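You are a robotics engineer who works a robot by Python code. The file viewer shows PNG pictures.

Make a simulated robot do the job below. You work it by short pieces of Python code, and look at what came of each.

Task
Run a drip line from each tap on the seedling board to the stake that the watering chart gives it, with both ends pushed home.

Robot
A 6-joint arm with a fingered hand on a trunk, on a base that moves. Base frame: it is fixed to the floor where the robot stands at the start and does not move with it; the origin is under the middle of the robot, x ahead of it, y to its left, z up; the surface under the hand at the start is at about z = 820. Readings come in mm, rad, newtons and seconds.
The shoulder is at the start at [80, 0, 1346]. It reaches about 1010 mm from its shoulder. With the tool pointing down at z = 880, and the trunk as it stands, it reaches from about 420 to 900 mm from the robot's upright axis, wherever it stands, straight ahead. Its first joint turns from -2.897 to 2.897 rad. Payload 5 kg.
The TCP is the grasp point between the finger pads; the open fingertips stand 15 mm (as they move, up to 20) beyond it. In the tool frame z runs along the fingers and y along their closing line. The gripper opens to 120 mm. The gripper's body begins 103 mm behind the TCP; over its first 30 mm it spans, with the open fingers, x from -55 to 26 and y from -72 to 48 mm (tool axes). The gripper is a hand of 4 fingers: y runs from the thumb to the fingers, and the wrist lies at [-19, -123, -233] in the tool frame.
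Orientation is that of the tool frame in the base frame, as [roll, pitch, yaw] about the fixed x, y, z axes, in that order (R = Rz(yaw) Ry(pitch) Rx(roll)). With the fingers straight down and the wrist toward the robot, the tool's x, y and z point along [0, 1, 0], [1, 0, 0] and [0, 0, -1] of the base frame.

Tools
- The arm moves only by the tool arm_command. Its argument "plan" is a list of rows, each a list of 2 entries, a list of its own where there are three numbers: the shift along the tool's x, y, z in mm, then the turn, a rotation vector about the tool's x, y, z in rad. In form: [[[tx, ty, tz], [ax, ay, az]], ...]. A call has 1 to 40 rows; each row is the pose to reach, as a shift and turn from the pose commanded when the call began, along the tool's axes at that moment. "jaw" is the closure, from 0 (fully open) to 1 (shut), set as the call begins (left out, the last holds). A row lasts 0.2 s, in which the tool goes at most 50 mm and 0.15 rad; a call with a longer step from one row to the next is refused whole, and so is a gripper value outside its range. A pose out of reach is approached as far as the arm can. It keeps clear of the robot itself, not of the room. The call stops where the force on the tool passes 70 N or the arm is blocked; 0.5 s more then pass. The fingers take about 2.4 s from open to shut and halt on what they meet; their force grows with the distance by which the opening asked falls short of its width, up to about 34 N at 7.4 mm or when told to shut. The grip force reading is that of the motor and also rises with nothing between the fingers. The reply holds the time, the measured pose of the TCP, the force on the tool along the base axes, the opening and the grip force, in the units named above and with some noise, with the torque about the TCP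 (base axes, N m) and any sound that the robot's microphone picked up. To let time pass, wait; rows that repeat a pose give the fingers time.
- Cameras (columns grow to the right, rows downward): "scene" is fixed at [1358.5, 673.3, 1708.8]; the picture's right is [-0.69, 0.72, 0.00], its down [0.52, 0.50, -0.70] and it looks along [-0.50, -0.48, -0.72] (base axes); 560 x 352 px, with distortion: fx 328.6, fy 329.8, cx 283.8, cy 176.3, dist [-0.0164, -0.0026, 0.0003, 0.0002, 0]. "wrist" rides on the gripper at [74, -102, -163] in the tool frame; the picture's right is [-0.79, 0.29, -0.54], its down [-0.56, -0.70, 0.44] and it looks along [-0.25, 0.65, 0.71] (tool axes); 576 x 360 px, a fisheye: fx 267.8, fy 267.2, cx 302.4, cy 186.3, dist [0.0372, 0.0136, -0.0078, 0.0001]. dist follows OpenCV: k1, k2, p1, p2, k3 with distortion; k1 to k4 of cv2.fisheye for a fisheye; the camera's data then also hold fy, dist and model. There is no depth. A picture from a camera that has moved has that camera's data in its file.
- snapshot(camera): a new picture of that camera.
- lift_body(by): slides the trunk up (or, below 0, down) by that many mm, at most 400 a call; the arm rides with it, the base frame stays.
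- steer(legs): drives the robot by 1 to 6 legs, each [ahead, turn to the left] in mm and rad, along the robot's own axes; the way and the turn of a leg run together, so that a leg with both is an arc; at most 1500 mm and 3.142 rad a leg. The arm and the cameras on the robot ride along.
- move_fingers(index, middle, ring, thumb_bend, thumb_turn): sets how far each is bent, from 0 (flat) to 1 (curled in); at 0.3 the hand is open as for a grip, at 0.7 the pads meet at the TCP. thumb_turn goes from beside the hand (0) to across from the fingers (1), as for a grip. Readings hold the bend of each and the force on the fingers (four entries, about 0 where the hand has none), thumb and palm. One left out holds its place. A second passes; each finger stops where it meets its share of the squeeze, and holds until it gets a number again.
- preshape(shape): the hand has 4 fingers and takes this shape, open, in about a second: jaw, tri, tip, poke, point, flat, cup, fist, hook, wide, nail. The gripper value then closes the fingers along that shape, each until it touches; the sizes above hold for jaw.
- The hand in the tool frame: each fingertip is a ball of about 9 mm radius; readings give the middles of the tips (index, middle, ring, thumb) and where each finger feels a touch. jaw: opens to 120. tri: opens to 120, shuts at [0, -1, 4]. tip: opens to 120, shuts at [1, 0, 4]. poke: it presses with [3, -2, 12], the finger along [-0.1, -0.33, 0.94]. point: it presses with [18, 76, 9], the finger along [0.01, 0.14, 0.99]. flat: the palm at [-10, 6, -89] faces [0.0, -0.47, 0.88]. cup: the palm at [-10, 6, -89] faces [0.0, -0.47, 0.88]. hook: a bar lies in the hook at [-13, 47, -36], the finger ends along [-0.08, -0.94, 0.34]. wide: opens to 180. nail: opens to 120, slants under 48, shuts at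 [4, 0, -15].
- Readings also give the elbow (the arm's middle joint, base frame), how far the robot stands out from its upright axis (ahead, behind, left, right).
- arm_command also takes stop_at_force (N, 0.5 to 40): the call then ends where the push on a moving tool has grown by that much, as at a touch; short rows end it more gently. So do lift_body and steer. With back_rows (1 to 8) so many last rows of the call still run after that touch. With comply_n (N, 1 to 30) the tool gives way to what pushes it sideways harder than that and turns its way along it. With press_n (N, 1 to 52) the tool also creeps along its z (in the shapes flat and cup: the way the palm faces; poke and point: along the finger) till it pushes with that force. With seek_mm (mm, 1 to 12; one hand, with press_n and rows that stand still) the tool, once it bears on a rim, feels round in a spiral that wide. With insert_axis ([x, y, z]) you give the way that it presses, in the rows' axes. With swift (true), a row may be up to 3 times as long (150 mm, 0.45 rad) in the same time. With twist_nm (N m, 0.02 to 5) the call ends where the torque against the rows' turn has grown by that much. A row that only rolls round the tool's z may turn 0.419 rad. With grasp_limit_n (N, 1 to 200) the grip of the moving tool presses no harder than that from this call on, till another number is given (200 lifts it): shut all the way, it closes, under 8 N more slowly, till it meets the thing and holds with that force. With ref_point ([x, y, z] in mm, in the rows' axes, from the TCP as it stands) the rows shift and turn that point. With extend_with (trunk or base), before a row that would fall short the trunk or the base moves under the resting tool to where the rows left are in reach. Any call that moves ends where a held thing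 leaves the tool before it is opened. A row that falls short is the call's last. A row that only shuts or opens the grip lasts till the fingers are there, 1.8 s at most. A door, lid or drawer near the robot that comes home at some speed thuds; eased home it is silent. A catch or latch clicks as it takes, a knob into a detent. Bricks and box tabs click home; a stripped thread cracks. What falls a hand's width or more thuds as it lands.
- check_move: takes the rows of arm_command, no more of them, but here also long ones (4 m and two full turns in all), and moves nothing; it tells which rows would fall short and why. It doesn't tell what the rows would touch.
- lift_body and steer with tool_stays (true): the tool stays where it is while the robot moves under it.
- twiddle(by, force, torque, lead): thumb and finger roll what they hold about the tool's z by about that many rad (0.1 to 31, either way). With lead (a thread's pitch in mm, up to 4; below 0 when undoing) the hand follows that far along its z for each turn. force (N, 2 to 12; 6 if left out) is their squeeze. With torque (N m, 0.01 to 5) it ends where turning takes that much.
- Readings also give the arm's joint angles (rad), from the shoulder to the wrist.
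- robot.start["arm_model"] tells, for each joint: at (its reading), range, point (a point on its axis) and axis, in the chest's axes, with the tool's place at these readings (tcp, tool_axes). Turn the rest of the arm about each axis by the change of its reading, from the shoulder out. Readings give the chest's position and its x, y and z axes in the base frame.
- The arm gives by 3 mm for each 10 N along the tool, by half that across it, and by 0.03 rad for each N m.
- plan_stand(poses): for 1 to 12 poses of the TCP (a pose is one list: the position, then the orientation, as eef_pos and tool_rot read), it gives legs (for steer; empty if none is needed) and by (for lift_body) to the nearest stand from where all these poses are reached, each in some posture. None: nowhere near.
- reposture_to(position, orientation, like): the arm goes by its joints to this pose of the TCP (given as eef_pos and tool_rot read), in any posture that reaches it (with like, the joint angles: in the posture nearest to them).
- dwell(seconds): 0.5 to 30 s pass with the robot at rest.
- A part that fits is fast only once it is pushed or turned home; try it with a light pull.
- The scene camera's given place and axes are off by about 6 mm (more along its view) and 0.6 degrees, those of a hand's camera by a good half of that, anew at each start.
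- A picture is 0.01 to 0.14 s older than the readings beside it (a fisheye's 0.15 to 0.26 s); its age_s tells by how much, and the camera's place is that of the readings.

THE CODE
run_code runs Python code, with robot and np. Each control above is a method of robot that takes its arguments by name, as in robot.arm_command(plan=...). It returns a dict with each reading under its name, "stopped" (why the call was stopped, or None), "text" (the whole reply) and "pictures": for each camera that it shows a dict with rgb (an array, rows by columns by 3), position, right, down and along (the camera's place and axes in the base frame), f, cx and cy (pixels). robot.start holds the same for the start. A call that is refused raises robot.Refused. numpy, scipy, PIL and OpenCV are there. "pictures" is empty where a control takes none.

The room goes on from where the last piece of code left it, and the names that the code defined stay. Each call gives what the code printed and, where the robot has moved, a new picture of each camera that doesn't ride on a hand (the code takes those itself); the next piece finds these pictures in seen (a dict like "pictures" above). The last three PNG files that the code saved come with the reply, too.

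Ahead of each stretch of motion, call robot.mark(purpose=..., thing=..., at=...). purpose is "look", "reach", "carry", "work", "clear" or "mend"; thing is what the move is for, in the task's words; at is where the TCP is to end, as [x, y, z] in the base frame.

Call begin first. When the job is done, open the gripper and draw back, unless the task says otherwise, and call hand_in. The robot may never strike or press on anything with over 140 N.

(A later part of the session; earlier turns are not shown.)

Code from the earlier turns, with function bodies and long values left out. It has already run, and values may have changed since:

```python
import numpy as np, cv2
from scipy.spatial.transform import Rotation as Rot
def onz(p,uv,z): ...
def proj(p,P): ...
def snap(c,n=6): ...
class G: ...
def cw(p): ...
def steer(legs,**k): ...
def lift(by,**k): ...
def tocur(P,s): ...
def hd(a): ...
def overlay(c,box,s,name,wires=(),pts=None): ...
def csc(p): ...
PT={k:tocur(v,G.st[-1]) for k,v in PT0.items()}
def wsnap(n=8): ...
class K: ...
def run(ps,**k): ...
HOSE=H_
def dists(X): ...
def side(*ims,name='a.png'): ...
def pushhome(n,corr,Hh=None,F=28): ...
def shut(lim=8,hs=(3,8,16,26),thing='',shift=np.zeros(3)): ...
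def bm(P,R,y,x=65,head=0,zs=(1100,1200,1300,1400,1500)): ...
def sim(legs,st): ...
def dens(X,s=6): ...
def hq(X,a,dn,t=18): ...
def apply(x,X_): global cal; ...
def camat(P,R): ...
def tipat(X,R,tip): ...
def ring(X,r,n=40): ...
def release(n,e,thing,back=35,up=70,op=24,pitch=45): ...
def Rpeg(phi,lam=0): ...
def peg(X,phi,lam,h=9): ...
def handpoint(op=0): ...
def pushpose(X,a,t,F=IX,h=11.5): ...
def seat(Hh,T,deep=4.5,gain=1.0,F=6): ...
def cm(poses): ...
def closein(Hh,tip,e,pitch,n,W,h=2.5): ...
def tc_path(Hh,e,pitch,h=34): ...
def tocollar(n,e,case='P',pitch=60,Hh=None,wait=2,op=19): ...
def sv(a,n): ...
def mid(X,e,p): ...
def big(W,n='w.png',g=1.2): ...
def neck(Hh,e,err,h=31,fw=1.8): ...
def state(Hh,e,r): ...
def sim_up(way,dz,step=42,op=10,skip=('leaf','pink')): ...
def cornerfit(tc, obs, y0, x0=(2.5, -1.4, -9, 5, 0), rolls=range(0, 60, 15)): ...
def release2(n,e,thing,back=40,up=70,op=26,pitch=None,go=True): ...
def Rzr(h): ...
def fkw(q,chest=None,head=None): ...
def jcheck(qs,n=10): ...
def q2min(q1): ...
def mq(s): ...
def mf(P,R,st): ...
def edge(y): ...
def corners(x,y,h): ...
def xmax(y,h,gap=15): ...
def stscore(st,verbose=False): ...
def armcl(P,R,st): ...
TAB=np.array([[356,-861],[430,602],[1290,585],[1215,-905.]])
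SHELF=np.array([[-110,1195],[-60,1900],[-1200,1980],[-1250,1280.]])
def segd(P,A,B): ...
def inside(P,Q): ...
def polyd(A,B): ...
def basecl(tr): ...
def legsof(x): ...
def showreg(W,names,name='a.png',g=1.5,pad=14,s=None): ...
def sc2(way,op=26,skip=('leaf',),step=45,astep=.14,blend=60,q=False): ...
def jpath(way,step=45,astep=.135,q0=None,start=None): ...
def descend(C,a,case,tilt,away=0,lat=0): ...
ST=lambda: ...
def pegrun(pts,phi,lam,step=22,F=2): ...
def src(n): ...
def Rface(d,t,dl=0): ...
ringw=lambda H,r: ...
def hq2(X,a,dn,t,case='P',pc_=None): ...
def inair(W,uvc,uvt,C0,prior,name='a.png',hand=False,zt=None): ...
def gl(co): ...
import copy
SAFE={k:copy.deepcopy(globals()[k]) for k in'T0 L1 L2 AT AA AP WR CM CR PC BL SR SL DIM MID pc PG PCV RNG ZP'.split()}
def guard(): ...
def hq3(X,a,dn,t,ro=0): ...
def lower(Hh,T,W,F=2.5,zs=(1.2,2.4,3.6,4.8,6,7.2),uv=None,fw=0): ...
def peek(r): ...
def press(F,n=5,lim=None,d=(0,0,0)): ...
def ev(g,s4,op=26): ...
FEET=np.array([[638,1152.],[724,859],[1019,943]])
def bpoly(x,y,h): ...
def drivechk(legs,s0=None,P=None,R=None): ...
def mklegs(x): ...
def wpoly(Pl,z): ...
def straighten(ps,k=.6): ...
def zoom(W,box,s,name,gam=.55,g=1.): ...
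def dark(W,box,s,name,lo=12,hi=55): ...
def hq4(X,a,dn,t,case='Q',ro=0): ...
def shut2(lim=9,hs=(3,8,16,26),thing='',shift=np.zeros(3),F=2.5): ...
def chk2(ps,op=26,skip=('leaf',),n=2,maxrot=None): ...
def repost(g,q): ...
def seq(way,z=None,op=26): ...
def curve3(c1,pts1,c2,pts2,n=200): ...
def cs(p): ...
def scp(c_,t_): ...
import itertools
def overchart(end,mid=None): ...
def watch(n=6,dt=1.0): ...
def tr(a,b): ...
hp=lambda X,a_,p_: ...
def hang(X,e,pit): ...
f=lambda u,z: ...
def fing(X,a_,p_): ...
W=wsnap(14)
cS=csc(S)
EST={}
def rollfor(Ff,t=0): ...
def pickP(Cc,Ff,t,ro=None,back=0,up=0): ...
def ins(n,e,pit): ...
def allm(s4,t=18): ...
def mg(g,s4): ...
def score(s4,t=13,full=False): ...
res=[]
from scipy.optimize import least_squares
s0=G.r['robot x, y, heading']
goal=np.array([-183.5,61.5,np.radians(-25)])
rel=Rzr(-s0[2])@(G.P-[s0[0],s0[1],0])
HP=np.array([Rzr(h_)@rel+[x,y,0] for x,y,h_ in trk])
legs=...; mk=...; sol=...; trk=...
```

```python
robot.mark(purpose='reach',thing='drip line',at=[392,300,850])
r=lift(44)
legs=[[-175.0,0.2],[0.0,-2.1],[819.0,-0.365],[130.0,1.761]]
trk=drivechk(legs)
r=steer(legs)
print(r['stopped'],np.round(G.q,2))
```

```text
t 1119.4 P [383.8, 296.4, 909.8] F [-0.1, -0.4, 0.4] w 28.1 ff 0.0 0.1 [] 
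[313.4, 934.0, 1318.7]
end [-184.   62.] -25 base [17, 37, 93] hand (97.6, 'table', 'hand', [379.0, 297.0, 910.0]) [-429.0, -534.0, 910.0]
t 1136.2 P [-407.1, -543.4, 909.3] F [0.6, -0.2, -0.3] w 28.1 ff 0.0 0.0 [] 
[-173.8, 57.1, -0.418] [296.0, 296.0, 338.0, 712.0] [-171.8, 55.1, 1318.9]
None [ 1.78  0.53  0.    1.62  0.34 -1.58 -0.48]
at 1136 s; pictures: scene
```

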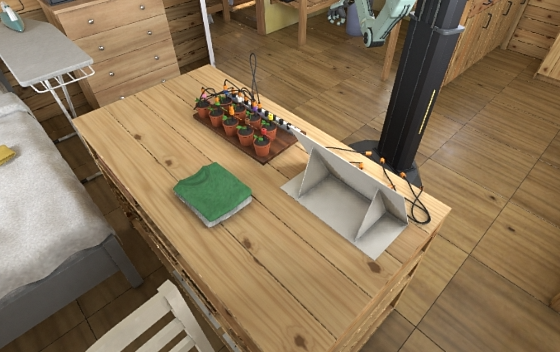

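```python
print({k:np.round(v).astype(int).tolist() for k,v in HOSE.items()})
def camat(P,R):
    q=dict(cw(W));Rc=R@W['R'].T
    q['position']=P+Rc@(np.array(q['position'])-W['P'])
    for k in('right','down','along'): q[k]=Rc@np.array(q[k])
    return q
for X_,h_,p_ in [((300,-430,1000),80,0),((280,-380,1000),75,-15),((300,-330,1000),95,30),((300,-200,1020),110,50)]:
    g=hq3(X_,h_,p_,0);print(X_,h_,p_,ev(g,ST()),{n:proj(camat(*g),PT[n]).round().tolist() for n in('t1','t4','t9','white','red','brown')})
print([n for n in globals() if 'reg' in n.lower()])
```

```text
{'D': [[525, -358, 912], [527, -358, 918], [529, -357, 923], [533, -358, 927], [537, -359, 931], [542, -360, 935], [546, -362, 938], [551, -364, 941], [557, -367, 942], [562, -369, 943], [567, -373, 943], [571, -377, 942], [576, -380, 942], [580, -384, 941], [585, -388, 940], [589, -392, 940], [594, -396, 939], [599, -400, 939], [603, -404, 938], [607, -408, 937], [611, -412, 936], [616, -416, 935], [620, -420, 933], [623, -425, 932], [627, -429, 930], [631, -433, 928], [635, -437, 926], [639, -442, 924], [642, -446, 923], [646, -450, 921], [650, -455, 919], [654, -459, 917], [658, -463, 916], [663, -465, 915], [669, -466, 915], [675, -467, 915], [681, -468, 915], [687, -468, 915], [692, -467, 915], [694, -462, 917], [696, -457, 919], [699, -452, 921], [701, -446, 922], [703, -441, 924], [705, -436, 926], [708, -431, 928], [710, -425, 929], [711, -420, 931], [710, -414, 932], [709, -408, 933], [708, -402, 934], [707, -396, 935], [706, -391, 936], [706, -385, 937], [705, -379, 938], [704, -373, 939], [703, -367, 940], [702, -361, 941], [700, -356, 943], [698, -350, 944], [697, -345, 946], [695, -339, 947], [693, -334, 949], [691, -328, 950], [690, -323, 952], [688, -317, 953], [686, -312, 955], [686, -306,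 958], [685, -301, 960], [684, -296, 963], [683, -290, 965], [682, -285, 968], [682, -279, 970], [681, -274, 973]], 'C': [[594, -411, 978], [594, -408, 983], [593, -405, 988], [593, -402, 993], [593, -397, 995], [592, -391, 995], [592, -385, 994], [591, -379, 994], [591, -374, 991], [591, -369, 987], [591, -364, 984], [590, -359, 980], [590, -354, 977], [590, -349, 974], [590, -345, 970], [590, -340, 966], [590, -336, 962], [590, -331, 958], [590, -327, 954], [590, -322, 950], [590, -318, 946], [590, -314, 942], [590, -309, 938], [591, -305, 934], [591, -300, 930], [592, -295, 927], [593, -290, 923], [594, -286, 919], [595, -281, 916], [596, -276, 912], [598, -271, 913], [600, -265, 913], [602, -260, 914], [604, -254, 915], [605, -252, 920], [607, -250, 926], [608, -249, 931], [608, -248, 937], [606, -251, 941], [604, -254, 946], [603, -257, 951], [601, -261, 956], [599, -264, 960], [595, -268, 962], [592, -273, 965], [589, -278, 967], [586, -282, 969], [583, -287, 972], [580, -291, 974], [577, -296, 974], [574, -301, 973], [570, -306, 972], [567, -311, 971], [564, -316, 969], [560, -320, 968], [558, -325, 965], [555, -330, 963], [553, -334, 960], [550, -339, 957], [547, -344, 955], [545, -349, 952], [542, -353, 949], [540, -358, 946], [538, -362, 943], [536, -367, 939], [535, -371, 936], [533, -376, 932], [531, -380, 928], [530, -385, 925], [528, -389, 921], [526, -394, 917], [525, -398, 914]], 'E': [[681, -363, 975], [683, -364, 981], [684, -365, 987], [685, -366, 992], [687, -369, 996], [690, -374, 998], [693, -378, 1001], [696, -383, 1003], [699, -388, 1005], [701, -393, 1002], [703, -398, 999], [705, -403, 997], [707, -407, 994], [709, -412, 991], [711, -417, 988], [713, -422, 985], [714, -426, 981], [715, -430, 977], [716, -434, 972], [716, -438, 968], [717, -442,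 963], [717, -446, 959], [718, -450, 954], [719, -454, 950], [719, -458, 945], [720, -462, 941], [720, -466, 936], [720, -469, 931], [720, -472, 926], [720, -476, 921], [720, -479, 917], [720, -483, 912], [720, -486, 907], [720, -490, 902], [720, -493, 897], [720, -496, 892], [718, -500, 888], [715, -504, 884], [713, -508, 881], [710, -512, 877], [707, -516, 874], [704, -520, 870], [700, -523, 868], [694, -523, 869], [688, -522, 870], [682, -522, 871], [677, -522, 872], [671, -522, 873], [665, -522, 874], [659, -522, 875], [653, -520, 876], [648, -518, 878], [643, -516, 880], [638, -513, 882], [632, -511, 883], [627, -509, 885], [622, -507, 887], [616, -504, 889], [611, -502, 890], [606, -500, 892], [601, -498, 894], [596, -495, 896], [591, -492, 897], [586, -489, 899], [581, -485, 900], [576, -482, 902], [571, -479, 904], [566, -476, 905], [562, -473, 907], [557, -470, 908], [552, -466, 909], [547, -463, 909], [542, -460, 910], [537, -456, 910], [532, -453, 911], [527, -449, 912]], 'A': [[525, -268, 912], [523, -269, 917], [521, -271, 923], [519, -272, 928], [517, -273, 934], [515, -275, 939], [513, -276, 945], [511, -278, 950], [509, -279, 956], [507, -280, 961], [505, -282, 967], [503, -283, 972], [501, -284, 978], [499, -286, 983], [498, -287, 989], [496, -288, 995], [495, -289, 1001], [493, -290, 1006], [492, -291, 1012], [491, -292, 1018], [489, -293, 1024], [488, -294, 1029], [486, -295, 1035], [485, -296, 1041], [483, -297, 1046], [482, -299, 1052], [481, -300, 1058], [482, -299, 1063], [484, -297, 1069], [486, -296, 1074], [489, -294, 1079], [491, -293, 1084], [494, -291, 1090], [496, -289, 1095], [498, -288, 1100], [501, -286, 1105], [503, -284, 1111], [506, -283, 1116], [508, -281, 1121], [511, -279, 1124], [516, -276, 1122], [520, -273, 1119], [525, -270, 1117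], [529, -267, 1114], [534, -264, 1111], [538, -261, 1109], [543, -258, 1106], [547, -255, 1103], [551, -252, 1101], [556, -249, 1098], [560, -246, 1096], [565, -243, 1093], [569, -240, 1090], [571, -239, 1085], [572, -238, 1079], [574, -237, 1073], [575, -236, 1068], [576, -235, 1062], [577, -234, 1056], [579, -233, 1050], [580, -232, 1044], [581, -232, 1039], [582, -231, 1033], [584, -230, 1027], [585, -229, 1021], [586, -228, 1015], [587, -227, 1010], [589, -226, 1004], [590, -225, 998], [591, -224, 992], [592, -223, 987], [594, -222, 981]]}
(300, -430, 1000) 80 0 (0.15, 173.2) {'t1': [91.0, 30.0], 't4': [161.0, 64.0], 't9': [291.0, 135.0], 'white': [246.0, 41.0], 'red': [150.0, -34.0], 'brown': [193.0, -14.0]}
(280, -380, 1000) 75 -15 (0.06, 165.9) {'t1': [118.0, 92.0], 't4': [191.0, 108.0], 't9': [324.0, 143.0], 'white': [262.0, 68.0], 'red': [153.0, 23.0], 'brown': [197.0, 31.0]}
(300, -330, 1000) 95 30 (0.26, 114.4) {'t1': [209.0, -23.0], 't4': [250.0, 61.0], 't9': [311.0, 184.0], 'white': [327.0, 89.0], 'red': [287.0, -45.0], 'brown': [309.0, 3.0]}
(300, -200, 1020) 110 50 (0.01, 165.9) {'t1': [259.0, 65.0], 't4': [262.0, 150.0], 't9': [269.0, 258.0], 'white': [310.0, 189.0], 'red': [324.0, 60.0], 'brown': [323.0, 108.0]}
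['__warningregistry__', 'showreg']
at 1136 s; pictures: none, as the robot has not moved
```

```python
way=[hq3((-120,-570,935),25,0,0),hq3((150,-510,960),55,-3,0),hq3((310,-370,975),80,-8,0)]
print(seq(way));ps=jpath(way,step=48,astep=.14);o=chk2(ps,maxrot=2.2);assert o
robot.mark(purpose='reach',thing='drip line',at=[389,230,830])
r=run(ps)
W=wsnap(16);W1=W;big(W,'w.png');showreg(W,['t1','t2','t3','t4','white','yellow','red','brown'])
```

```text
[(0.31, -1.7, -0.5, 573), (0.23, -1.8, -0.5, 307), (0.13, -1.9, -0.5, 135)]
turn 1.46 net 1.45 way 787 q7 -0.48..-0.47
rows 19 marg 0.13 maxdq 0.07 [(99.0, 'table', 'hand', 0), (135.7, 'h_A', 'hand', 18)] ok
t 1140.3 P [309.0, -369.5, 960.7] F [0.6, 0.2, -0.6] w 28.1 ff 0.1 0.0 [] 
{'t1': [125.3, 60.8], 't2': [149.9, 69.9], 't3': [176.2, 80.1], 't4': [203.7, 91.0], 'white': [287.9, 60.1], 'yellow': [174.2, 14.2], 'brown': [222.7, 8.7]}
at 1140 s; pictures: scene, w.png, a.png
```

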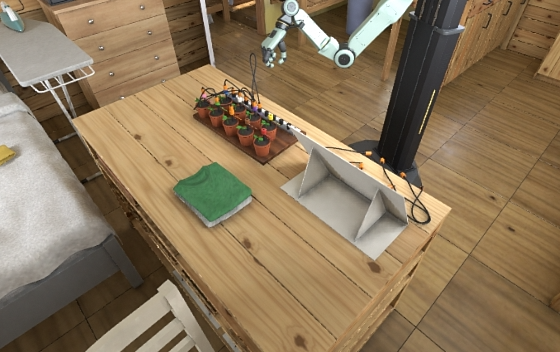

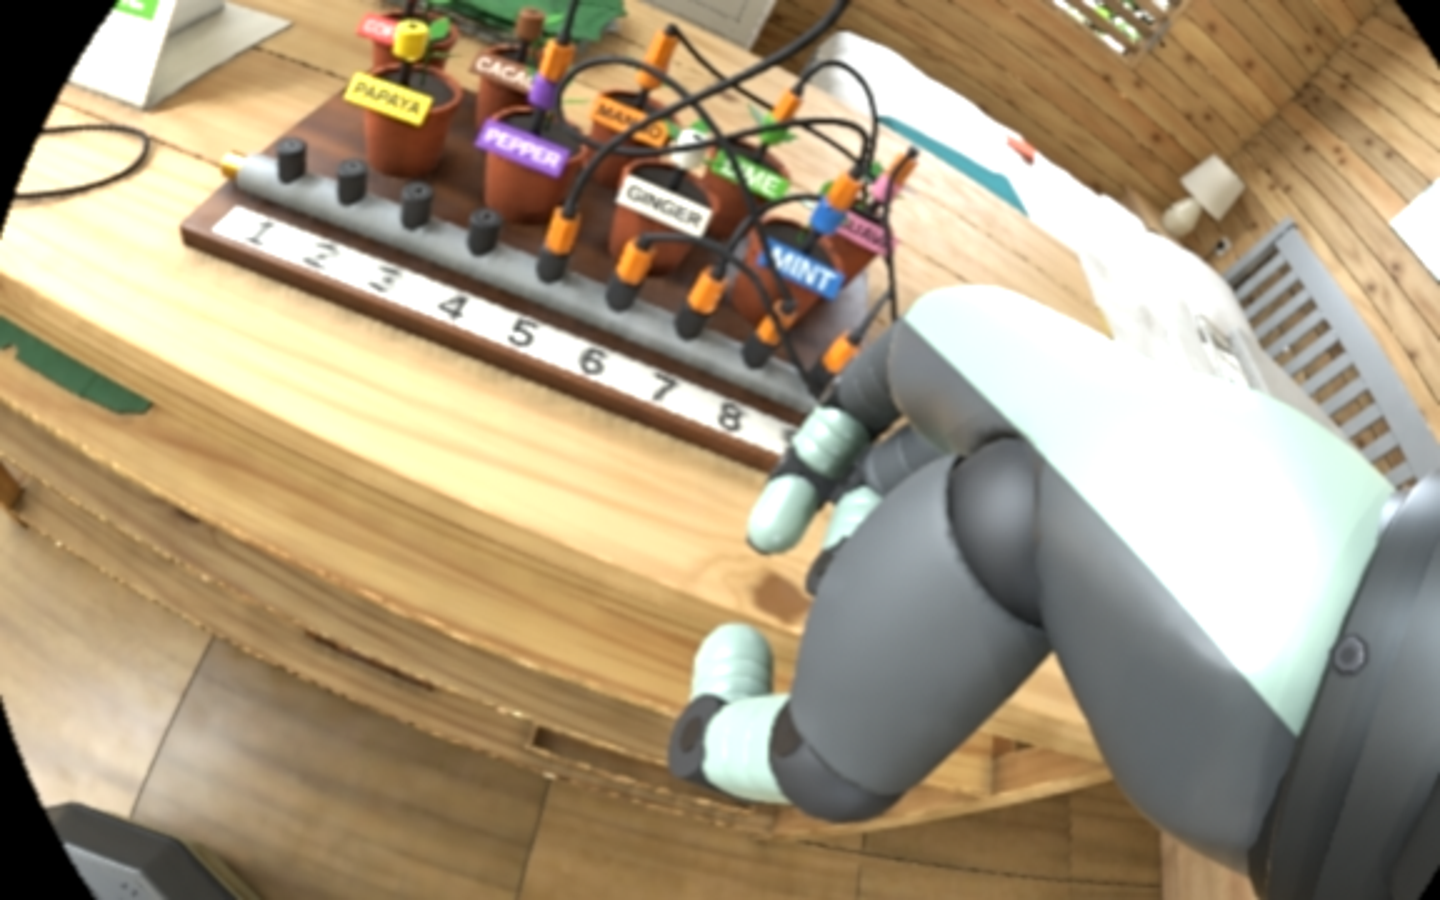

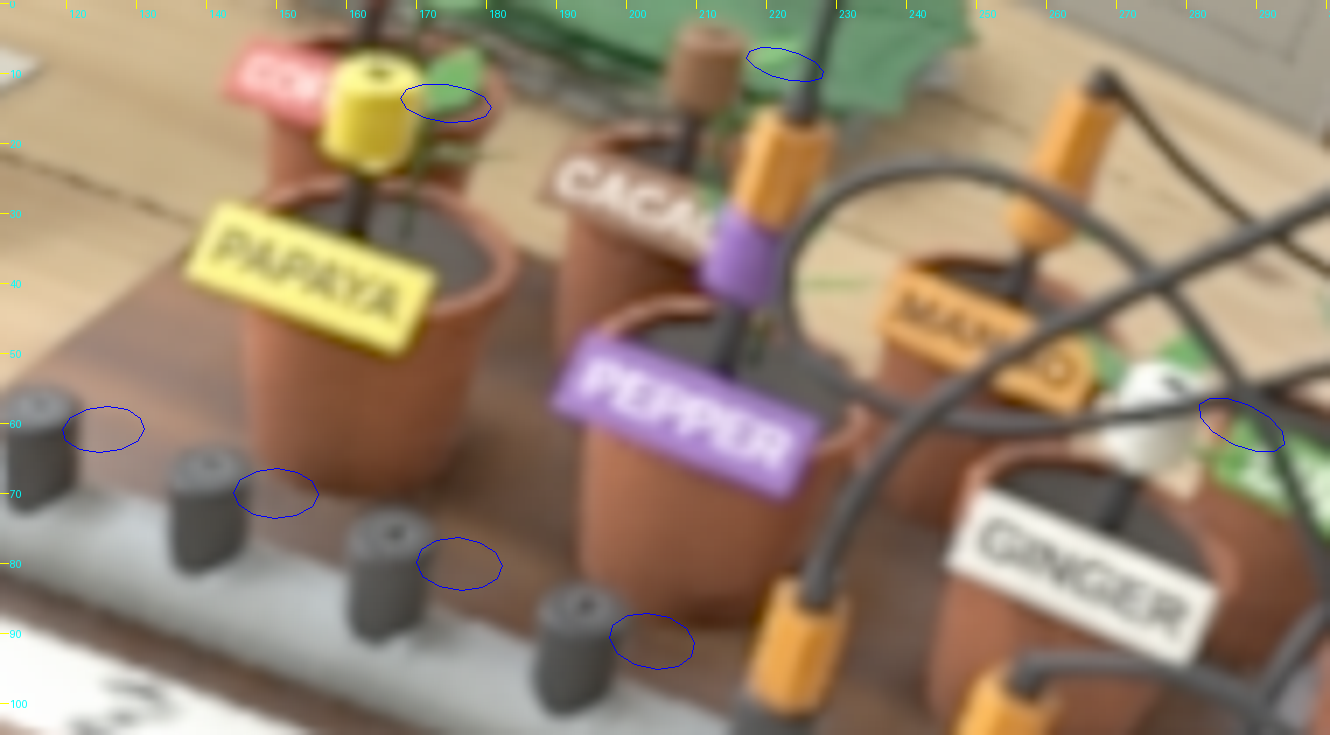

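```python
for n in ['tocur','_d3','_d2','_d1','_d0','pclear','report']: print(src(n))
print(G.st)
obs=dict(t1=(116.6,57.5),t2=(140.8,66.3),t3=(166.8,75.7),t4=(194.3,86.2),yellow=(164.8,9.8),brown=(212,5),white=(278.5,54.6))
c=cw(W1);ctr=np.array([560,-200,0.])
def mv(X,v): return (np.array(X,float)-ctr)@Rzr(v[2]).T+ctr+[v[0],v[1],0]
sol=least_squares(lambda v:np.concatenate([proj(c,mv(PT[n],v))-u for n,u in obs.items()]),[0,0,0]);print(sol.x,sol.fun.round(1))
```

```text
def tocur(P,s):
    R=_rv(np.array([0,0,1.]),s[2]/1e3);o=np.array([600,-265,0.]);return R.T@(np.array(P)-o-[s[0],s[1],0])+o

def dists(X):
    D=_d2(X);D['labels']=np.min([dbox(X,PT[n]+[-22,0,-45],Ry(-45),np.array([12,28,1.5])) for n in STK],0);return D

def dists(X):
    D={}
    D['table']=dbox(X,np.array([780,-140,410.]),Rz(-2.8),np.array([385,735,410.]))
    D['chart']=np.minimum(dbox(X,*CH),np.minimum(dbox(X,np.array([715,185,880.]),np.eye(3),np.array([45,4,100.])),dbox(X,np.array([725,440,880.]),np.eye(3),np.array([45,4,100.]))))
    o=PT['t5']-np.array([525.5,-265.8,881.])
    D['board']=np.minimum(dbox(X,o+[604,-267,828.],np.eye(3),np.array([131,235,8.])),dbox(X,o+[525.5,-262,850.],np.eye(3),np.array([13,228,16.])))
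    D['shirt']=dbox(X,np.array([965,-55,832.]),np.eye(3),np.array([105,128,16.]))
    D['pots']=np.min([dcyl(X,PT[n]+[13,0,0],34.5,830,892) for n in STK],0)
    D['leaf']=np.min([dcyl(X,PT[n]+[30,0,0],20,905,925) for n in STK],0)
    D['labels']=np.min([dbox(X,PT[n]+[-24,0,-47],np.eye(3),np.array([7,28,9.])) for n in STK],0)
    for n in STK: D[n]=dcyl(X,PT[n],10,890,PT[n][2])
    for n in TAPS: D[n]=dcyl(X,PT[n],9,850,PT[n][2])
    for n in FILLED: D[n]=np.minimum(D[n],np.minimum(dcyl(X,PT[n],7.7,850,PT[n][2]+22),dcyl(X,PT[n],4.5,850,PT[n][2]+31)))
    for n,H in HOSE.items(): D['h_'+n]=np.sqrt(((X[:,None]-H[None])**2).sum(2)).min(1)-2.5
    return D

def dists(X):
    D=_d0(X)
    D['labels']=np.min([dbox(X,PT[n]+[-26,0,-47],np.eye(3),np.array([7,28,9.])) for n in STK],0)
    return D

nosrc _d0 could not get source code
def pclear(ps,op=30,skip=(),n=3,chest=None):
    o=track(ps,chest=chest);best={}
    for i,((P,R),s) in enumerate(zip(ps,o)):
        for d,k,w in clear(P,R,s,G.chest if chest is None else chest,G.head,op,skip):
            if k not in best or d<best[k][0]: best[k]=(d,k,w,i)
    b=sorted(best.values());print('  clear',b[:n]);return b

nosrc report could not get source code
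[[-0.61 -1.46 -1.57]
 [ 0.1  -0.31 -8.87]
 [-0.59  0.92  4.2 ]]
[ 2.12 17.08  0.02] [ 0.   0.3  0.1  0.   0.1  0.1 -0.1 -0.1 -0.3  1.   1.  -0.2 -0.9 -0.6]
at 1140 s; pictures: none, as the robot has not moved
```

```python
V3=sol.x.copy();print(np.round(V3,4).tolist())
def mvm(X): return mv(X,V3)
def imv(X): return (np.array(X,float)-ctr-[V3[0],V3[1],0])@Rzr(V3[2])+ctr
PT_M2={k:v.copy() for k,v in PT.items()}
for k in PT: PT[k]=mvm(PT_M2[k])
for k in HOSE: HOSE[k]=mvm(HOSE[k])
s_old=np.array(G.st[-1],float);tgt=mvm(tocur([600,-265,0],s_old));s2=s_old[2]-1000*V3[2]
so=least_squares(lambda u:(tocur([600,-265,0],[u[0],u[1],s2])-tgt)[:2],[0,0]);G.st=np.vstack([G.st,[so.x[0],so.x[1],s2]])
_d4=dists
def dists(X):
    D=_d4(X);D0=_d4(imv(X))
    for k in('table','chart','shirt'): D[k]=D0[k]
    return D
_edge=edge
_e0,_e1=mvm([_edge(-800),-800,0]),mvm([_edge(600),600,0])
def edge(y): return _e0[0]+(y-_e0[1])*(_e1[0]-_e0[0])/(_e1[1]-_e0[1])
for k in ('PT','HOSE'):
    if k in SAFE: SAFE[k]=copy.deepcopy(globals()[k])
print(list(SAFE));print({k:v.round(1).tolist() for k,v in PT.items()})
for k in EST: EST[k]=(mvm(EST[k][0]),Rzr(V3[2])@EST[k][1])
print(EST['F2'][0],EST['H2'][0],mvm([389.5,230,818]),mvm([408,480,800]),edge(-300),edge(300))
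Ed=np.array([[[edge(y),y,820.5],[edge(y+30),y+30,820.5]] for y in range(-500,100,30)])
overlay(cw(W1),(0,0,400,300),3,'a.png',[Ed]+[np.stack([H_[:-1],H_[1:]],1) for H_ in HOSE.values()])
S=snap('scene',12);cS=csc(S);overlay(cS,(185,45,305,165),10,'s.png',[np.stack([H_[:-1],H_[1:]],1) for H_ in HOSE.values()])
```

```text
[2.1222, 17.0843, 0.021]
['T0', 'L1', 'L2', 'AT', 'AA', 'AP', 'WR', 'CM', 'CR', 'PC', 'BL', 'SR', 'SL', 'DIM', 'MID', 'pc', 'PG', 'PCV', 'RNG', 'ZP', 'cs']
{'yellow': [596.7, -108.4, 943.7], 'purple': [597.7, -203.3, 943.7], 'orange': [683.4, -249.7, 943.7], 'red': [681.6, -59.5, 943.7], 'brown': [682.6, -154.7, 943.7], 'blue': [599.7, -393.3, 943.7], 't1': [527.1, -71.8, 881.0], 't2': [527.6, -116.7, 881.0], 't3': [528.1, -161.7, 881.0], 't4': [528.6, -206.6, 881.0], 't5': [529.1, -251.6, 881.0], 't6': [529.6, -296.5, 880.9], 'green': [684.4, -344.6, 943.7], 'pink': [685.3, -439.4, 943.7], 'white': [598.5, -298.2, 943.7], 't7': [530.0, -341.5, 881.0], 't8': [530.5, -386.4, 881.0], 't9': [530.9, -431.2, 881.0], 'A1': [465.8, 569.1, 828.4], 'A2': [505.1, 563.6, 828.4], 'C1': [785.2, 13.8, 828.4], 'C2': [791.5, 52.4, 828.1], 'D1': [829.4, -257.1, 828.2], 'D2': [865.6, -243.3, 828.2], 'E1': [967.6, 278.4, 828.7], 'E2': [937.7, 305.0, 828.6], 'F1': [1015.5, 156.7, 828.3], 'F2': [976.2, 165.4, 828.4], 'chTL': [748.8, 539.7, 1083.3]}
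[383.76 313.85 824.54] [392.83 411.38 819.77] [382.64 243.41 818.  ] [395.89 493.75 800.  ] 388.23803562417646 405.97670709040096
at 1140 s; pictures: a.png, s.png
```

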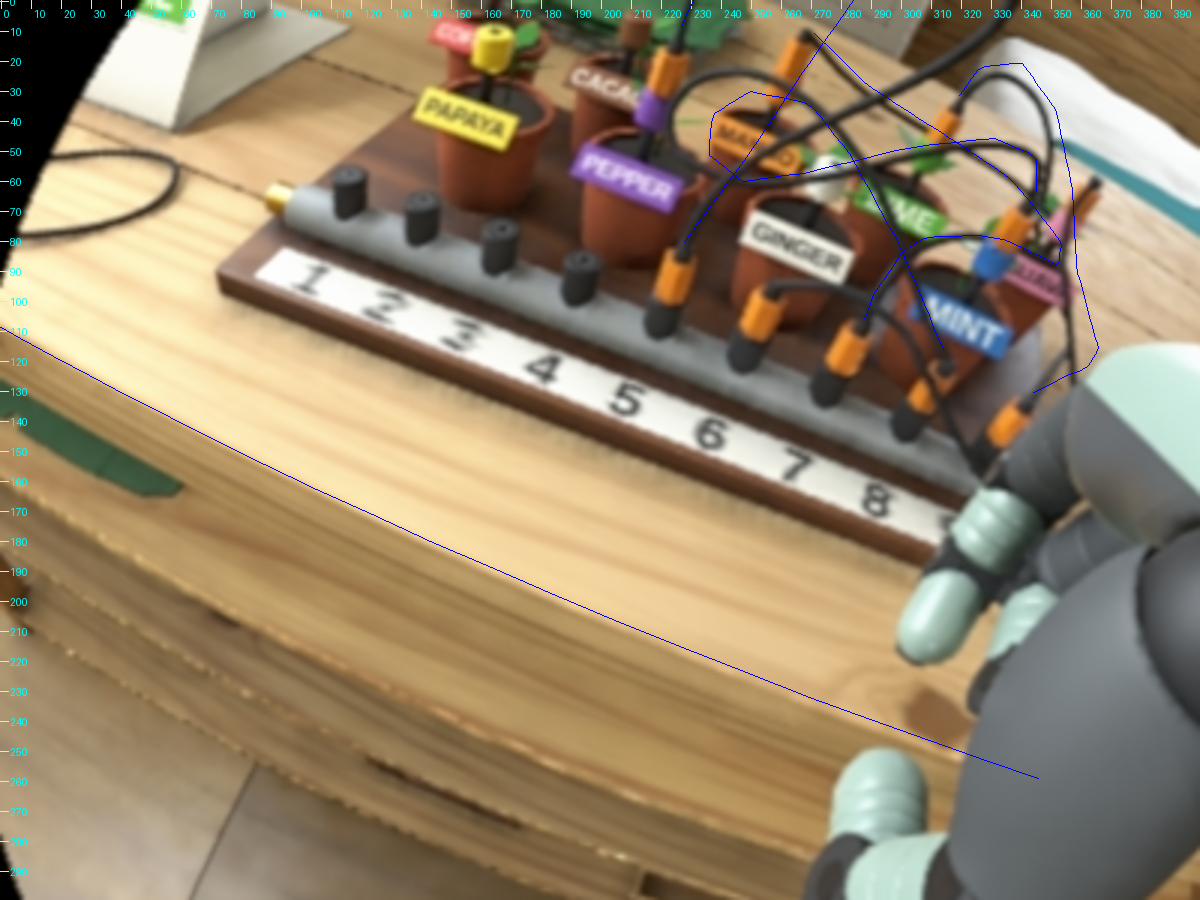

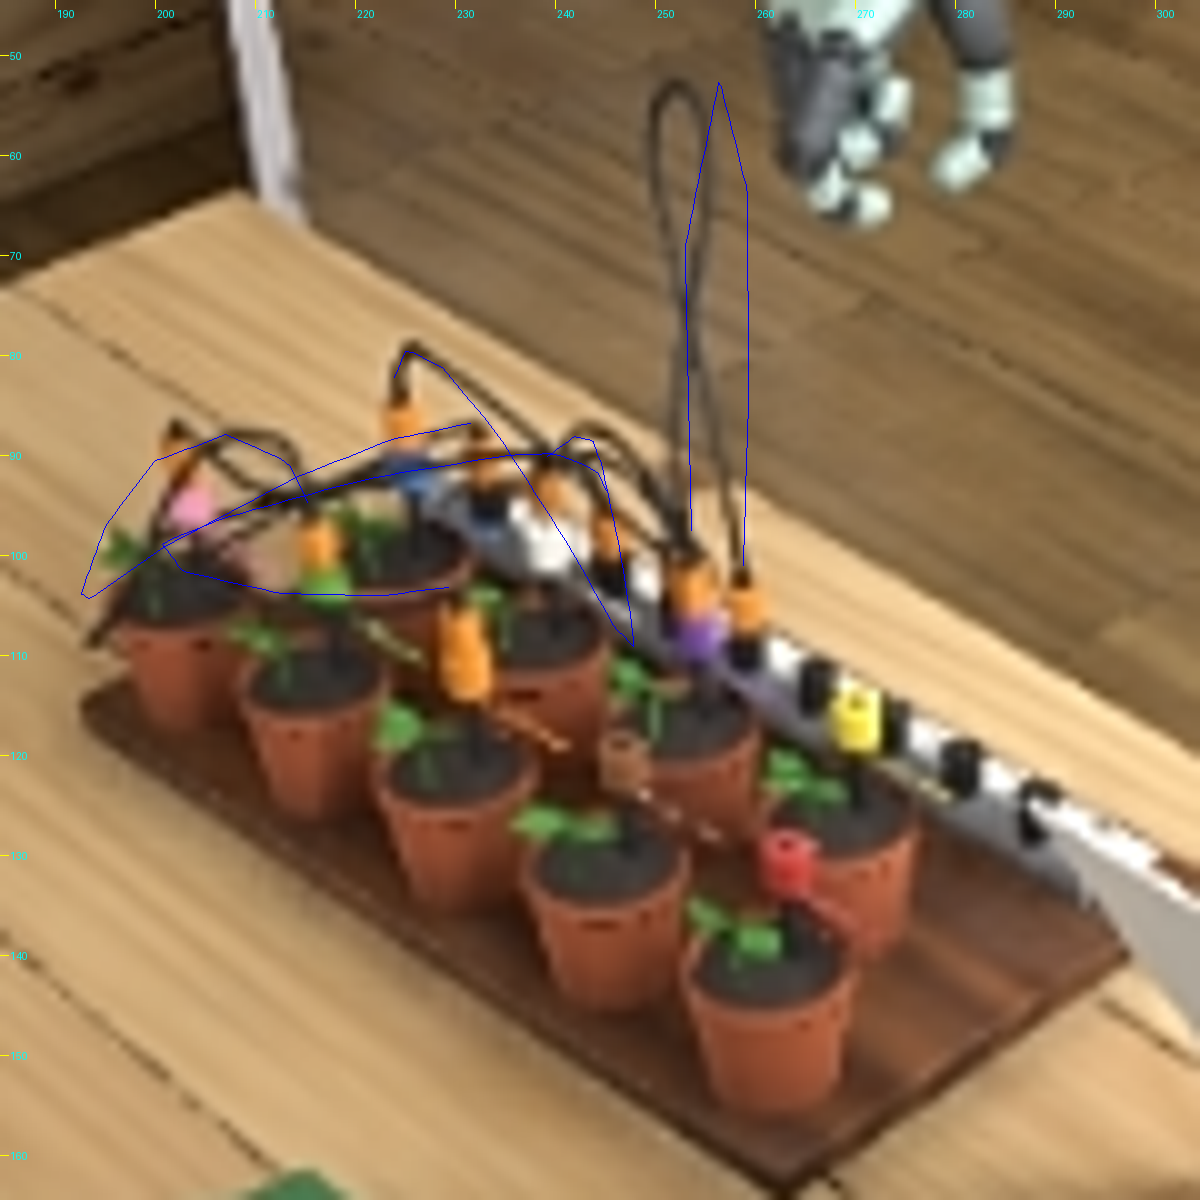

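```python
CG=onz(cS,(367.9,152.6),819);print(CG.round(1),onz(cS,(381.7,159.6),822).round(1),onz(cS,(402.1,174.1),818).round(1))
way=[hq3((340,-180,965),98,4,8),hq3((365,30,930),118,10,13),hq3((378,190,885),134,13,16),hq3(CG+[0,0,42],138,14,17)]
print(seq(way));ps=jpath(way,step=48,astep=.14);o=chk2(ps,maxrot=2.2)
```

```text
[383.  242.6 819. ] [383.4 308.  822. ] [395.4 407.8 818. ]
[(0.06, -2.0, -0.5, 103), (0.15, -1.9, -0.4, 124), (0.33, -1.7, -0.5, 158), (0.42, -1.6, -0.5, 143)]
turn 1.03 net 1.02 way 635 q7 -0.47..-0.44
rows 16 marg 0.06 maxdq 0.10 [(53.4, 'table', 'hand', 15), (96.3, 'h_A', 'hand', 2)] ok
at 1140 s; pictures: scene
```

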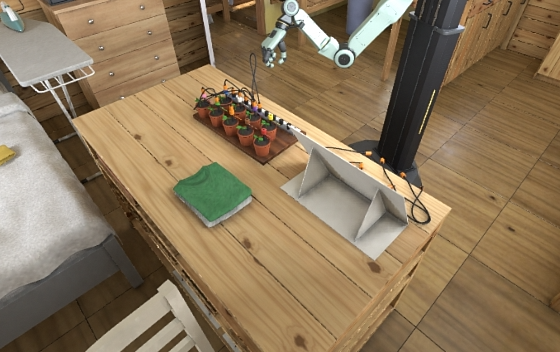

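```python
way=[hq3((345,-180,935),98,4,8),hq3((368,30,910),118,10,13),hq3((388,180,878),134,13,16),hq3(CG+[0,0,40]-20*hd(138),138,14,17)]
print(seq(way));ps=jpath(way,step=48,astep=.14);o=chk2(ps,maxrot=2.2);assert o
robot.mark(purpose='reach',thing='drip line',at=(CG).round().tolist())
r=run(ps,jaw=1-26/120)
W=wsnap(14);K.W=W;big(W,'w.png');c=cw(W);print(proj(c,CG),proj(c,CG+20*hd(138)-[0,0,5]))
```

```text
[(0.14, -1.9, -0.5, 102), (0.21, -1.8, -0.5, 107), (0.34, -1.7, -0.5, 146), (0.42, -1.6, -0.5, 129)]
turn 1.03 net 1.02 way 621 q7 -0.50..-0.47
rows 15 marg 0.13 maxdq 0.10 [(51.4, 'table', 'hand', 14), (97.0, 'h_A', 'hand', 2)] ok
t 1143.8 P [400.7, 229.7, 845.3] F [0.3, 0.4, 0.8] w 26.0 ff 0.1 0.0 [] 
[257.32 242.56] [233.93 232.16]
at 1144 s; pictures: scene, w.png
```

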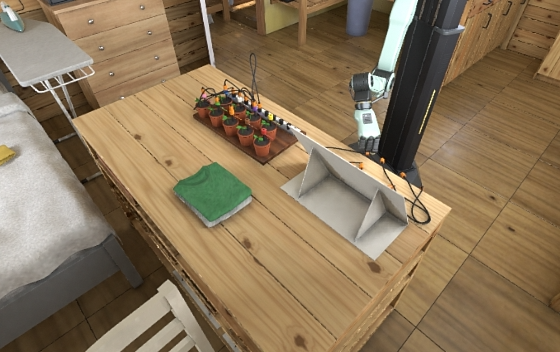

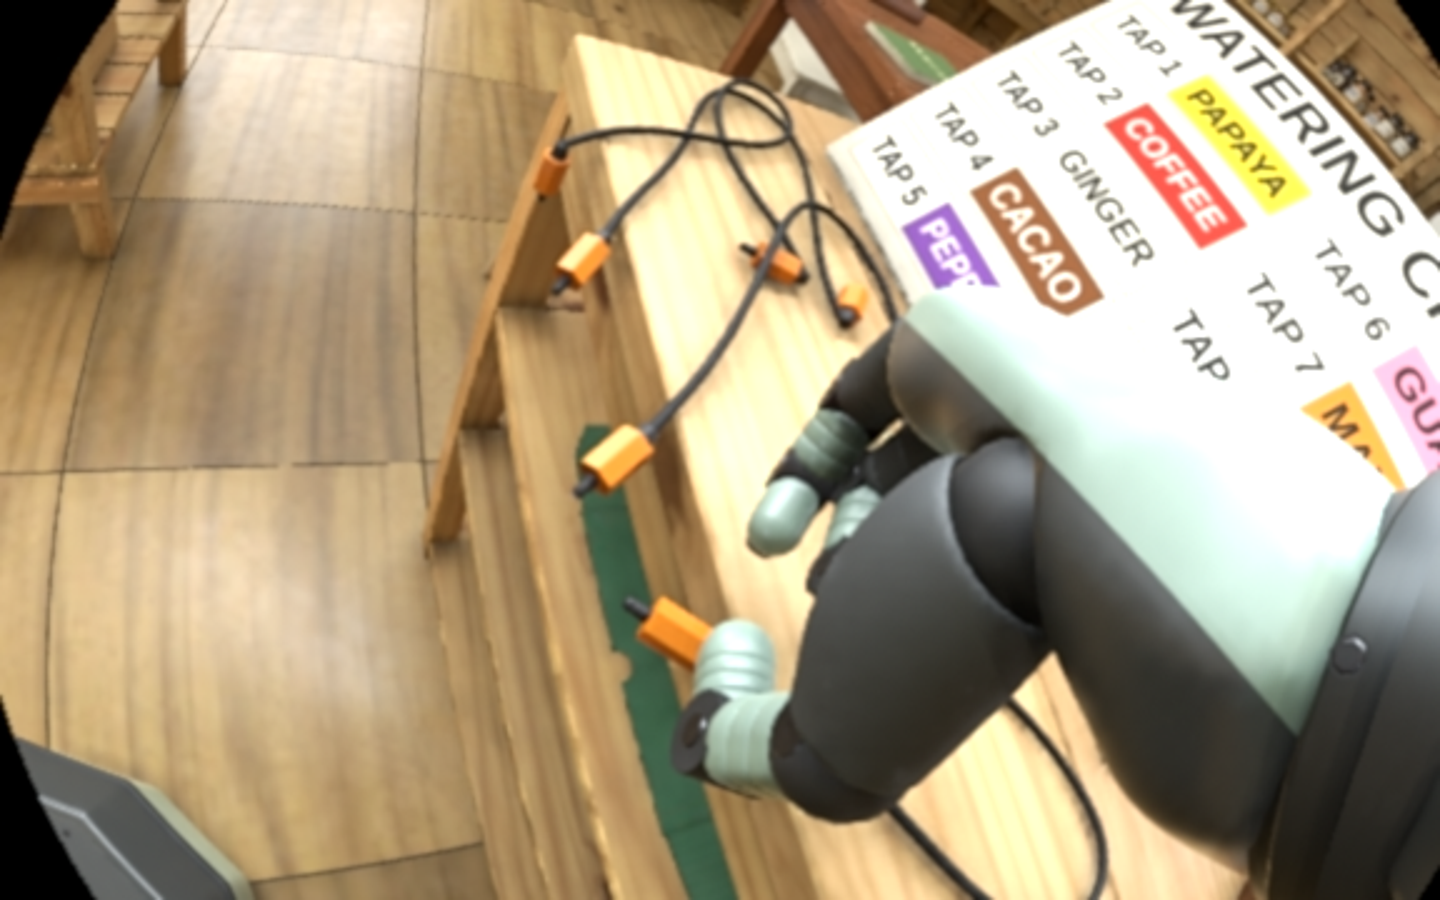

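```python
for u in ((578,36),(622,250),(668,410),(722,580),(812,850)): e_=onz(c,np.array(u)/2.5-.3,820.5);print(e_.round(1),round(edge(e_[1]),1))
uvc=np.array((678,632))/2.5-.3;uvt=np.array((624,601))/2.5-.3
CG,FG=inair(W,uvc,uvt,onz(c,uvc,819),lambda C_,F_:np.r_[(C_[2]-819)/1.5,(F_[2,0]+.22)/.1],name='a.png',zt=814.5,hand=True)
print(rollfor(FG))
for n,uvc,uvt in (('F2',(617,458),(574,493)),('H2',(583,260),(553,293))):
    uvc=np.array(uvc)/2.5-.3;uvt=np.array(uvt)/2.5-.3;z_=EST[n][0][2]
    Cc,Ff=inair(W,uvc,uvt,onz(c,uvc,z_),lambda C_,F_:np.r_[(C_[2]-z_)/2.],name=n+'.png',zt=z_-5);print(n,EST[n][0].round(1),rollfor(Ff))
```

```text
[437.9 601.  820.5] 414.9
[419.5 399.9 820.5] 408.9
[415.9 315.  820.5] 406.4
[413.8 246.  820.5] 404.4
[410.2 150.2 820.5] 401.5
cost 0.063 [390.9 231.5 820. ] heading 131.0 dn 7.8
-7.115059274650861
cost 0.074 [387.3 294.8 822.2] heading 210.4 dn 11.5
F2 [383.8 313.9 824.5] 1.489207734165916
cost 0.066 [399.1 392.8 818.5] heading 225.4 dn 18.1
H2 [392.8 411.4 819.8] -8.490894574229259
at 1144 s; pictures: a.png, F2.png, H2.png
```

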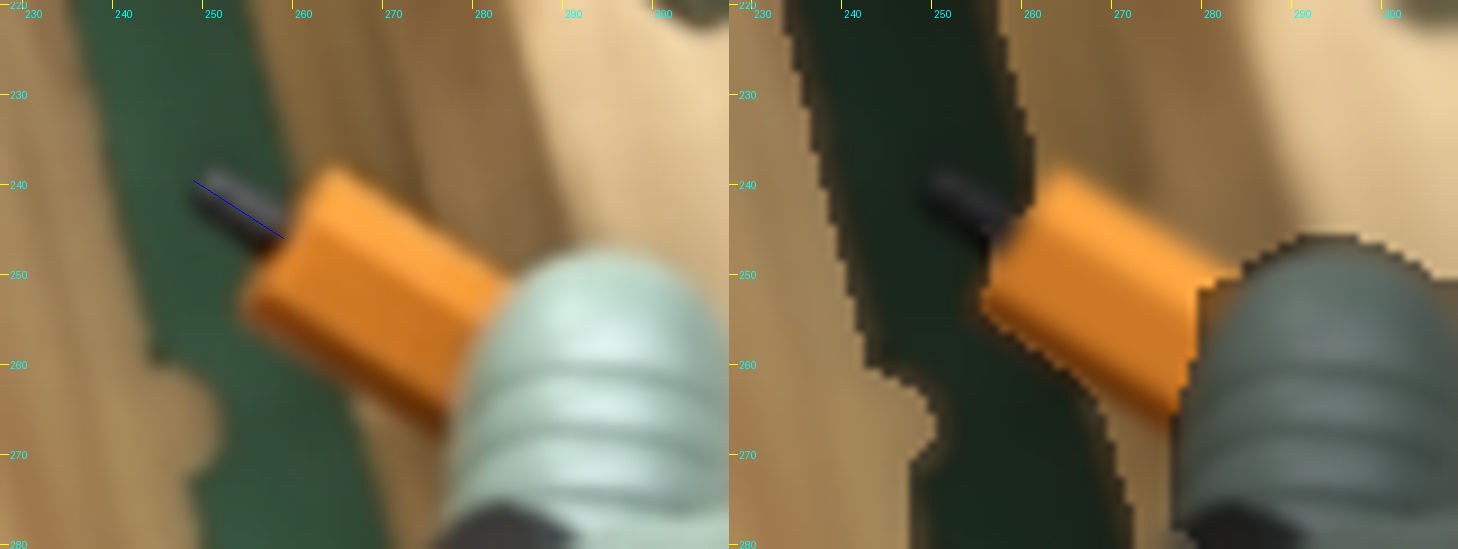

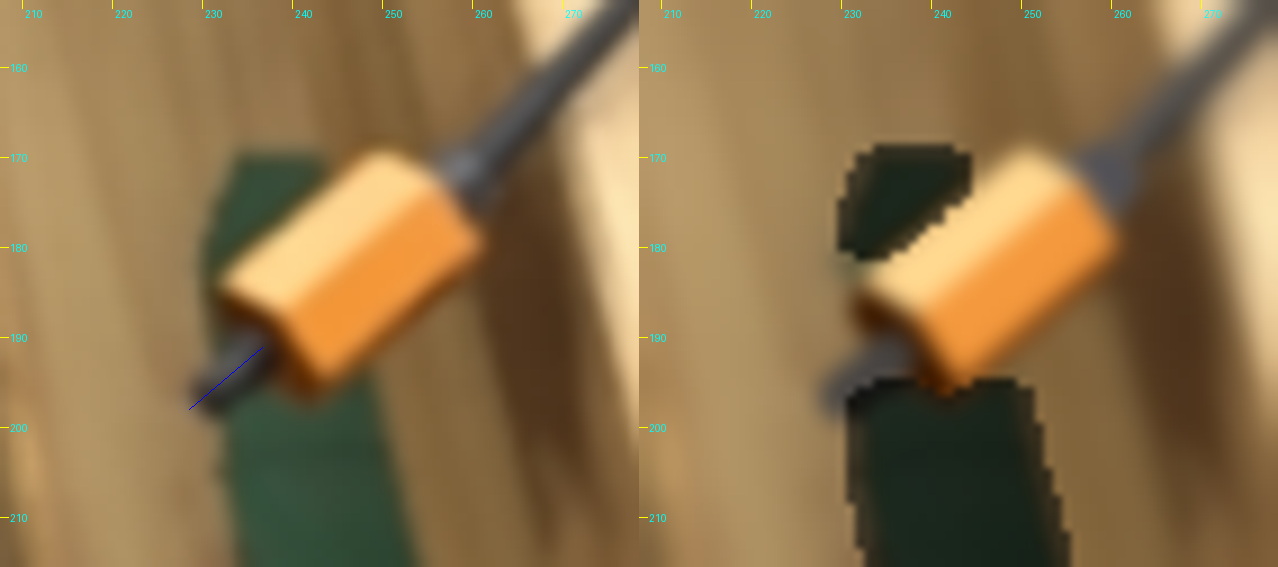

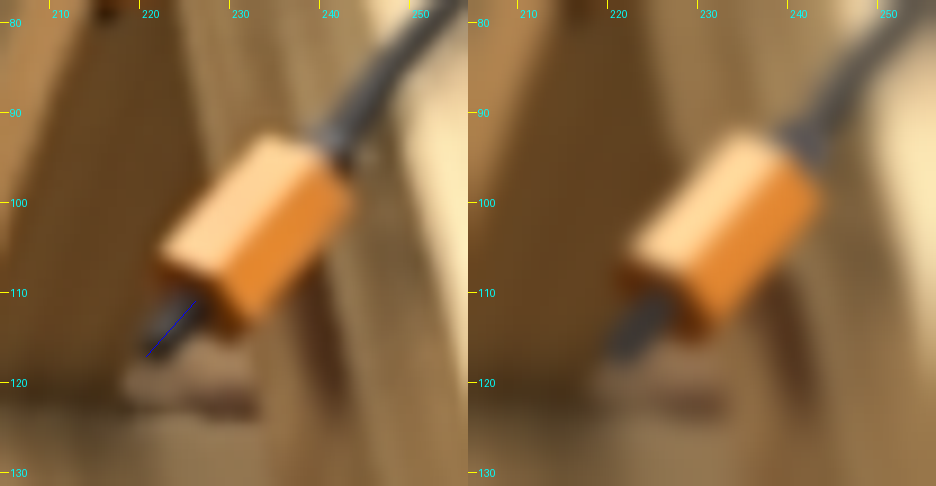

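```python
S1=S;S=snap('scene',14)
def csc_i(p,i):
    st_=G.st;G.st=st_[:i+1];c_=csc(p);G.st=st_;return c_
for nm,Sx,Wx in (('s',S1,W1),('a',S,W)):
    Ft=np.array(Wx['r']['fingertips']);X=Wx['P']+Ft@Wx['R'].T
    X=np.r_[X[[0,3]],[Wx['P']+Wx['R']@np.array([74,-102,-163.])]]
    u0=proj(csc_i(Sx,2),X);u1=proj(csc_i(Sx,3),X);print(u0.round(1),u1.round(1))
    m=u0.mean(0).astype(int);box=(m[0]-35,max(0,m[1]-35),m[0]+35,m[1]+35)
    circ=lambda c_,X_,r_:np.array([[X_+r_*(np.cos(t)*np.array(c_['right'])+np.sin(t)*np.array(c_['down'])),X_+r_*(np.cos(t+.4)*np.array(c_['right'])+np.sin(t+.4)*np.array(c_['down']))] for t in np.arange(0,6.3,.4)])
    c_=csc_i(Sx,3);overlay(c_,box,14,nm+'.png',[circ(c_,x_,9) for x_ in X],pts=u0)
```

```text
[[272.   65.1]
 [279.6  61.4]
 [299.8  28.1]] [[271.   63.8]
 [278.7  60.3]
 [298.8  27.2]]
[[370.8 150.1]
 [367.5 142.4]
 [385.1  98.9]] [[366.8 149.3]
 [363.9 141.6]
 [381.7  98.4]]
at 1144 s; pictures: s.png, a.png
```

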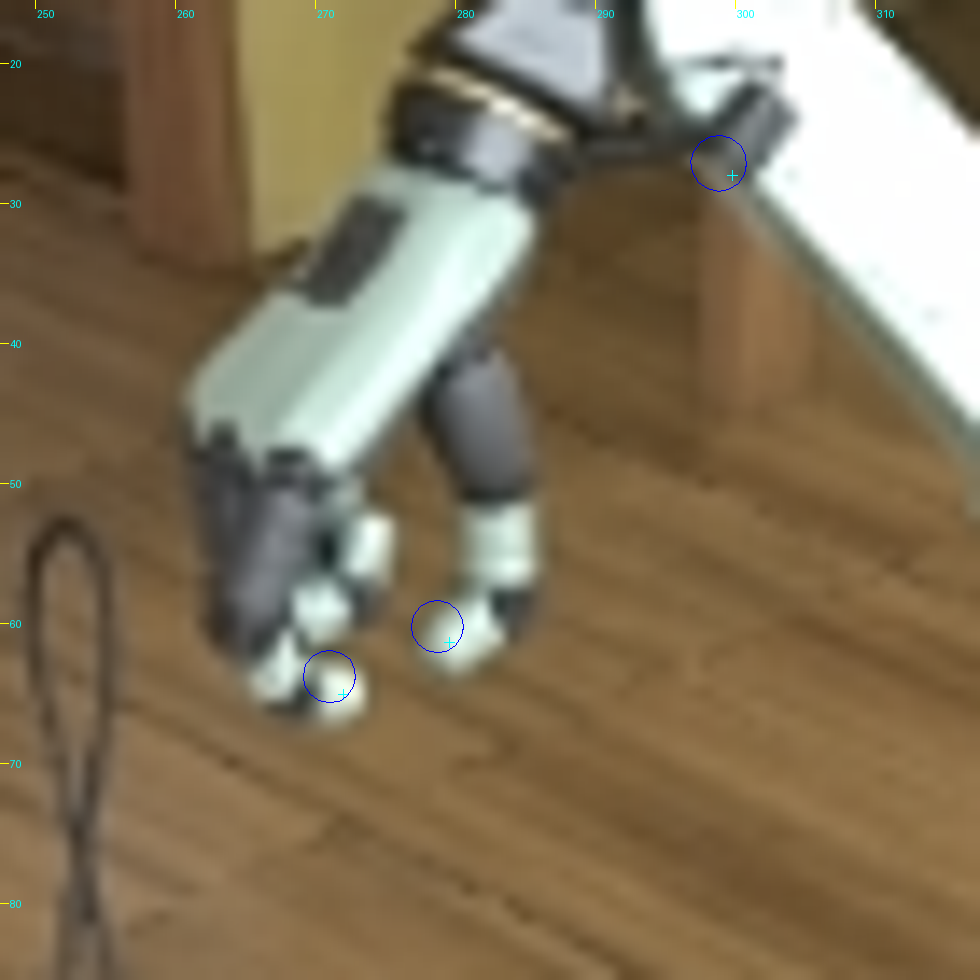

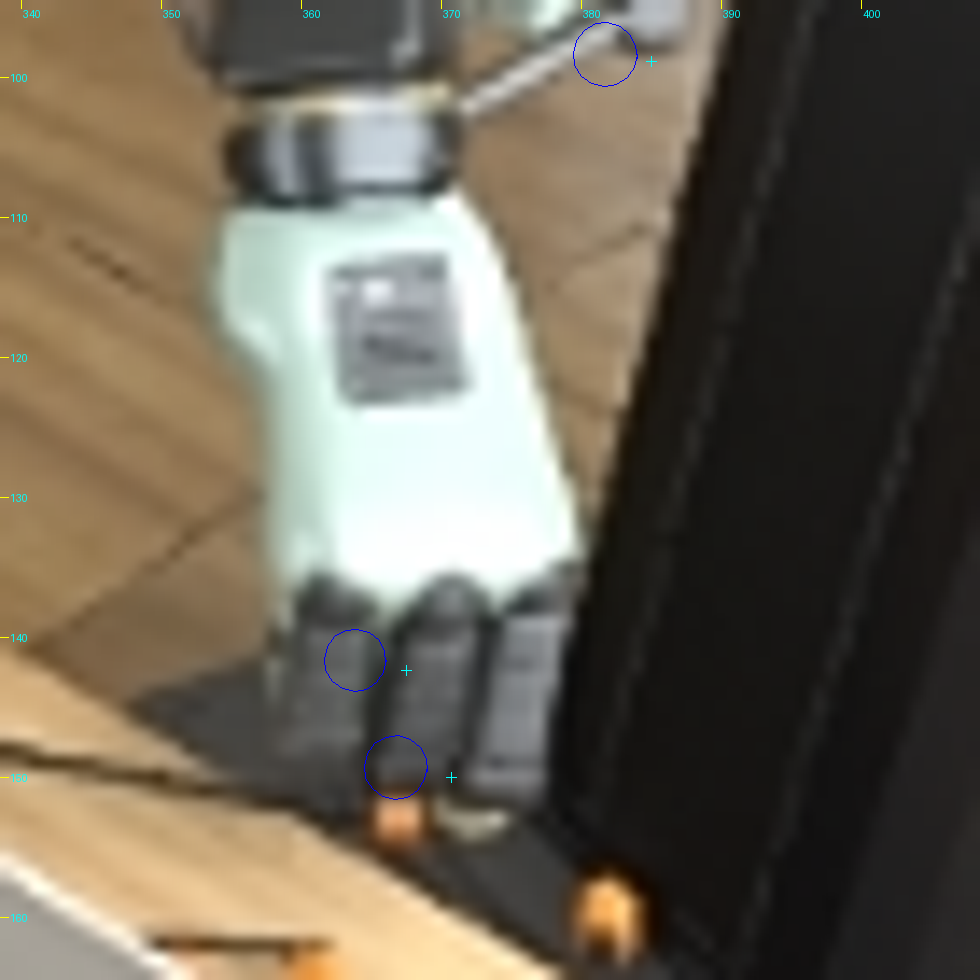

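```python
c1=cw(W1)
print('chart foot',onz(c1,np.array((148,107))/2.5-.3,821).round(1),'board corner',onz(c1,np.array((182,226))/2.5-.3,836).round(1),'plate corner',onz(c1,np.array((291,22))/2.5-.3,823).round(1))
for u in ((0,272),(400,490),(700,612)): e_=onz(c1,np.array(u)/2.5-.3,820.5);print(e_.round(1),round(_edge(e_[1]),1))
print('G apex',onz(c1,np.array((147,143))/2.5-.3,823.5).round(1))
print(W1['P'].round(1),W1['r']['eef_pos'],W1['cP'].round(1),Rot.from_matrix(W1['R'].T@W1['cR']).as_rotvec().round(3))
print(W['P'].round(1),W['r']['eef_pos'],W['cP'].round(1),Rot.from_matrix(W['R'].T@W['cR']).as_rotvec().round(3))
c=cw(W);print('chart left foot',onz(c,np.array((828,148))/2.5-.3,821).round(1))
c_=csc_i(S,2);print('scene: plate corner',onz(c_,(280.1,186.8),823).round(1),'table corner',onz(c_,(451.2,208.3),820.5).round(1),'chart left foot',onz(c_,(407.6,223.5),821).round(1))
print({k:v for k,v in W1.items() if k not in('rgb','r')})
```

```text
chart foot [588.7 128.6 821. ] board corner [475.1 -19.2 836. ] plate corner [774.6 123.  823. ]
[400.1  89.6 820.5] 404.1
[ 379.3 -230.1  820.5] 387.9
[ 373.  -397.5  820.5] 379.4
G apex [547.1  86.5 823.5]
[ 311.  -368.8  960.4] [309.0, -369.5, 960.7] [ 311.3 -372.   960.1] [-0.01  0.    0.  ]
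[401.2 230.6 844.8] [400.7, 229.7, 845.3] [401.2 228.4 844.3] [-0.    0.01 -0.  ]
chart left foot [615.9 534.6 821. ]
scene: plate corner [776.3  96.9 823. ] table corner [443.4 604.4 820.5] chart left foot [606.6 523.6 821. ]
{'position': array([ 219.7, -301.7, 1132.8]), 'right': array([ 0.14, -0.89,  0.43]), 'down': array([-0.78, -0.37, -0.51]), 'along': array([ 0.61, -0.26, -0.75]), 'f': 267.8, 'cx': 302.4, 'cy': 186.3, 'fy': 267.2, 'dist': array([ 0.04,  0.01, -0.01,  0.  ]), 'model': 'fisheye', 'age_s': 0.21, 'P': array([ 311.01, -368.8 ,  960.38]), 'R': array([[ 0.17,  0.99,  0.02],
       [ 0.98, -0.17,  0.14],
       [ 0.14, -0.  , -0.99]]), 'cP': array([ 311.27, -372.  ,  960.11]), 'cR': array([[ 0.17,  0.98,  0.02],
       [ 0.98, -0.17,  0.14],
       [ 0.14,  0.  , -0.99]])}
at 1144 s; pictures: none, as the robot has not moved
```

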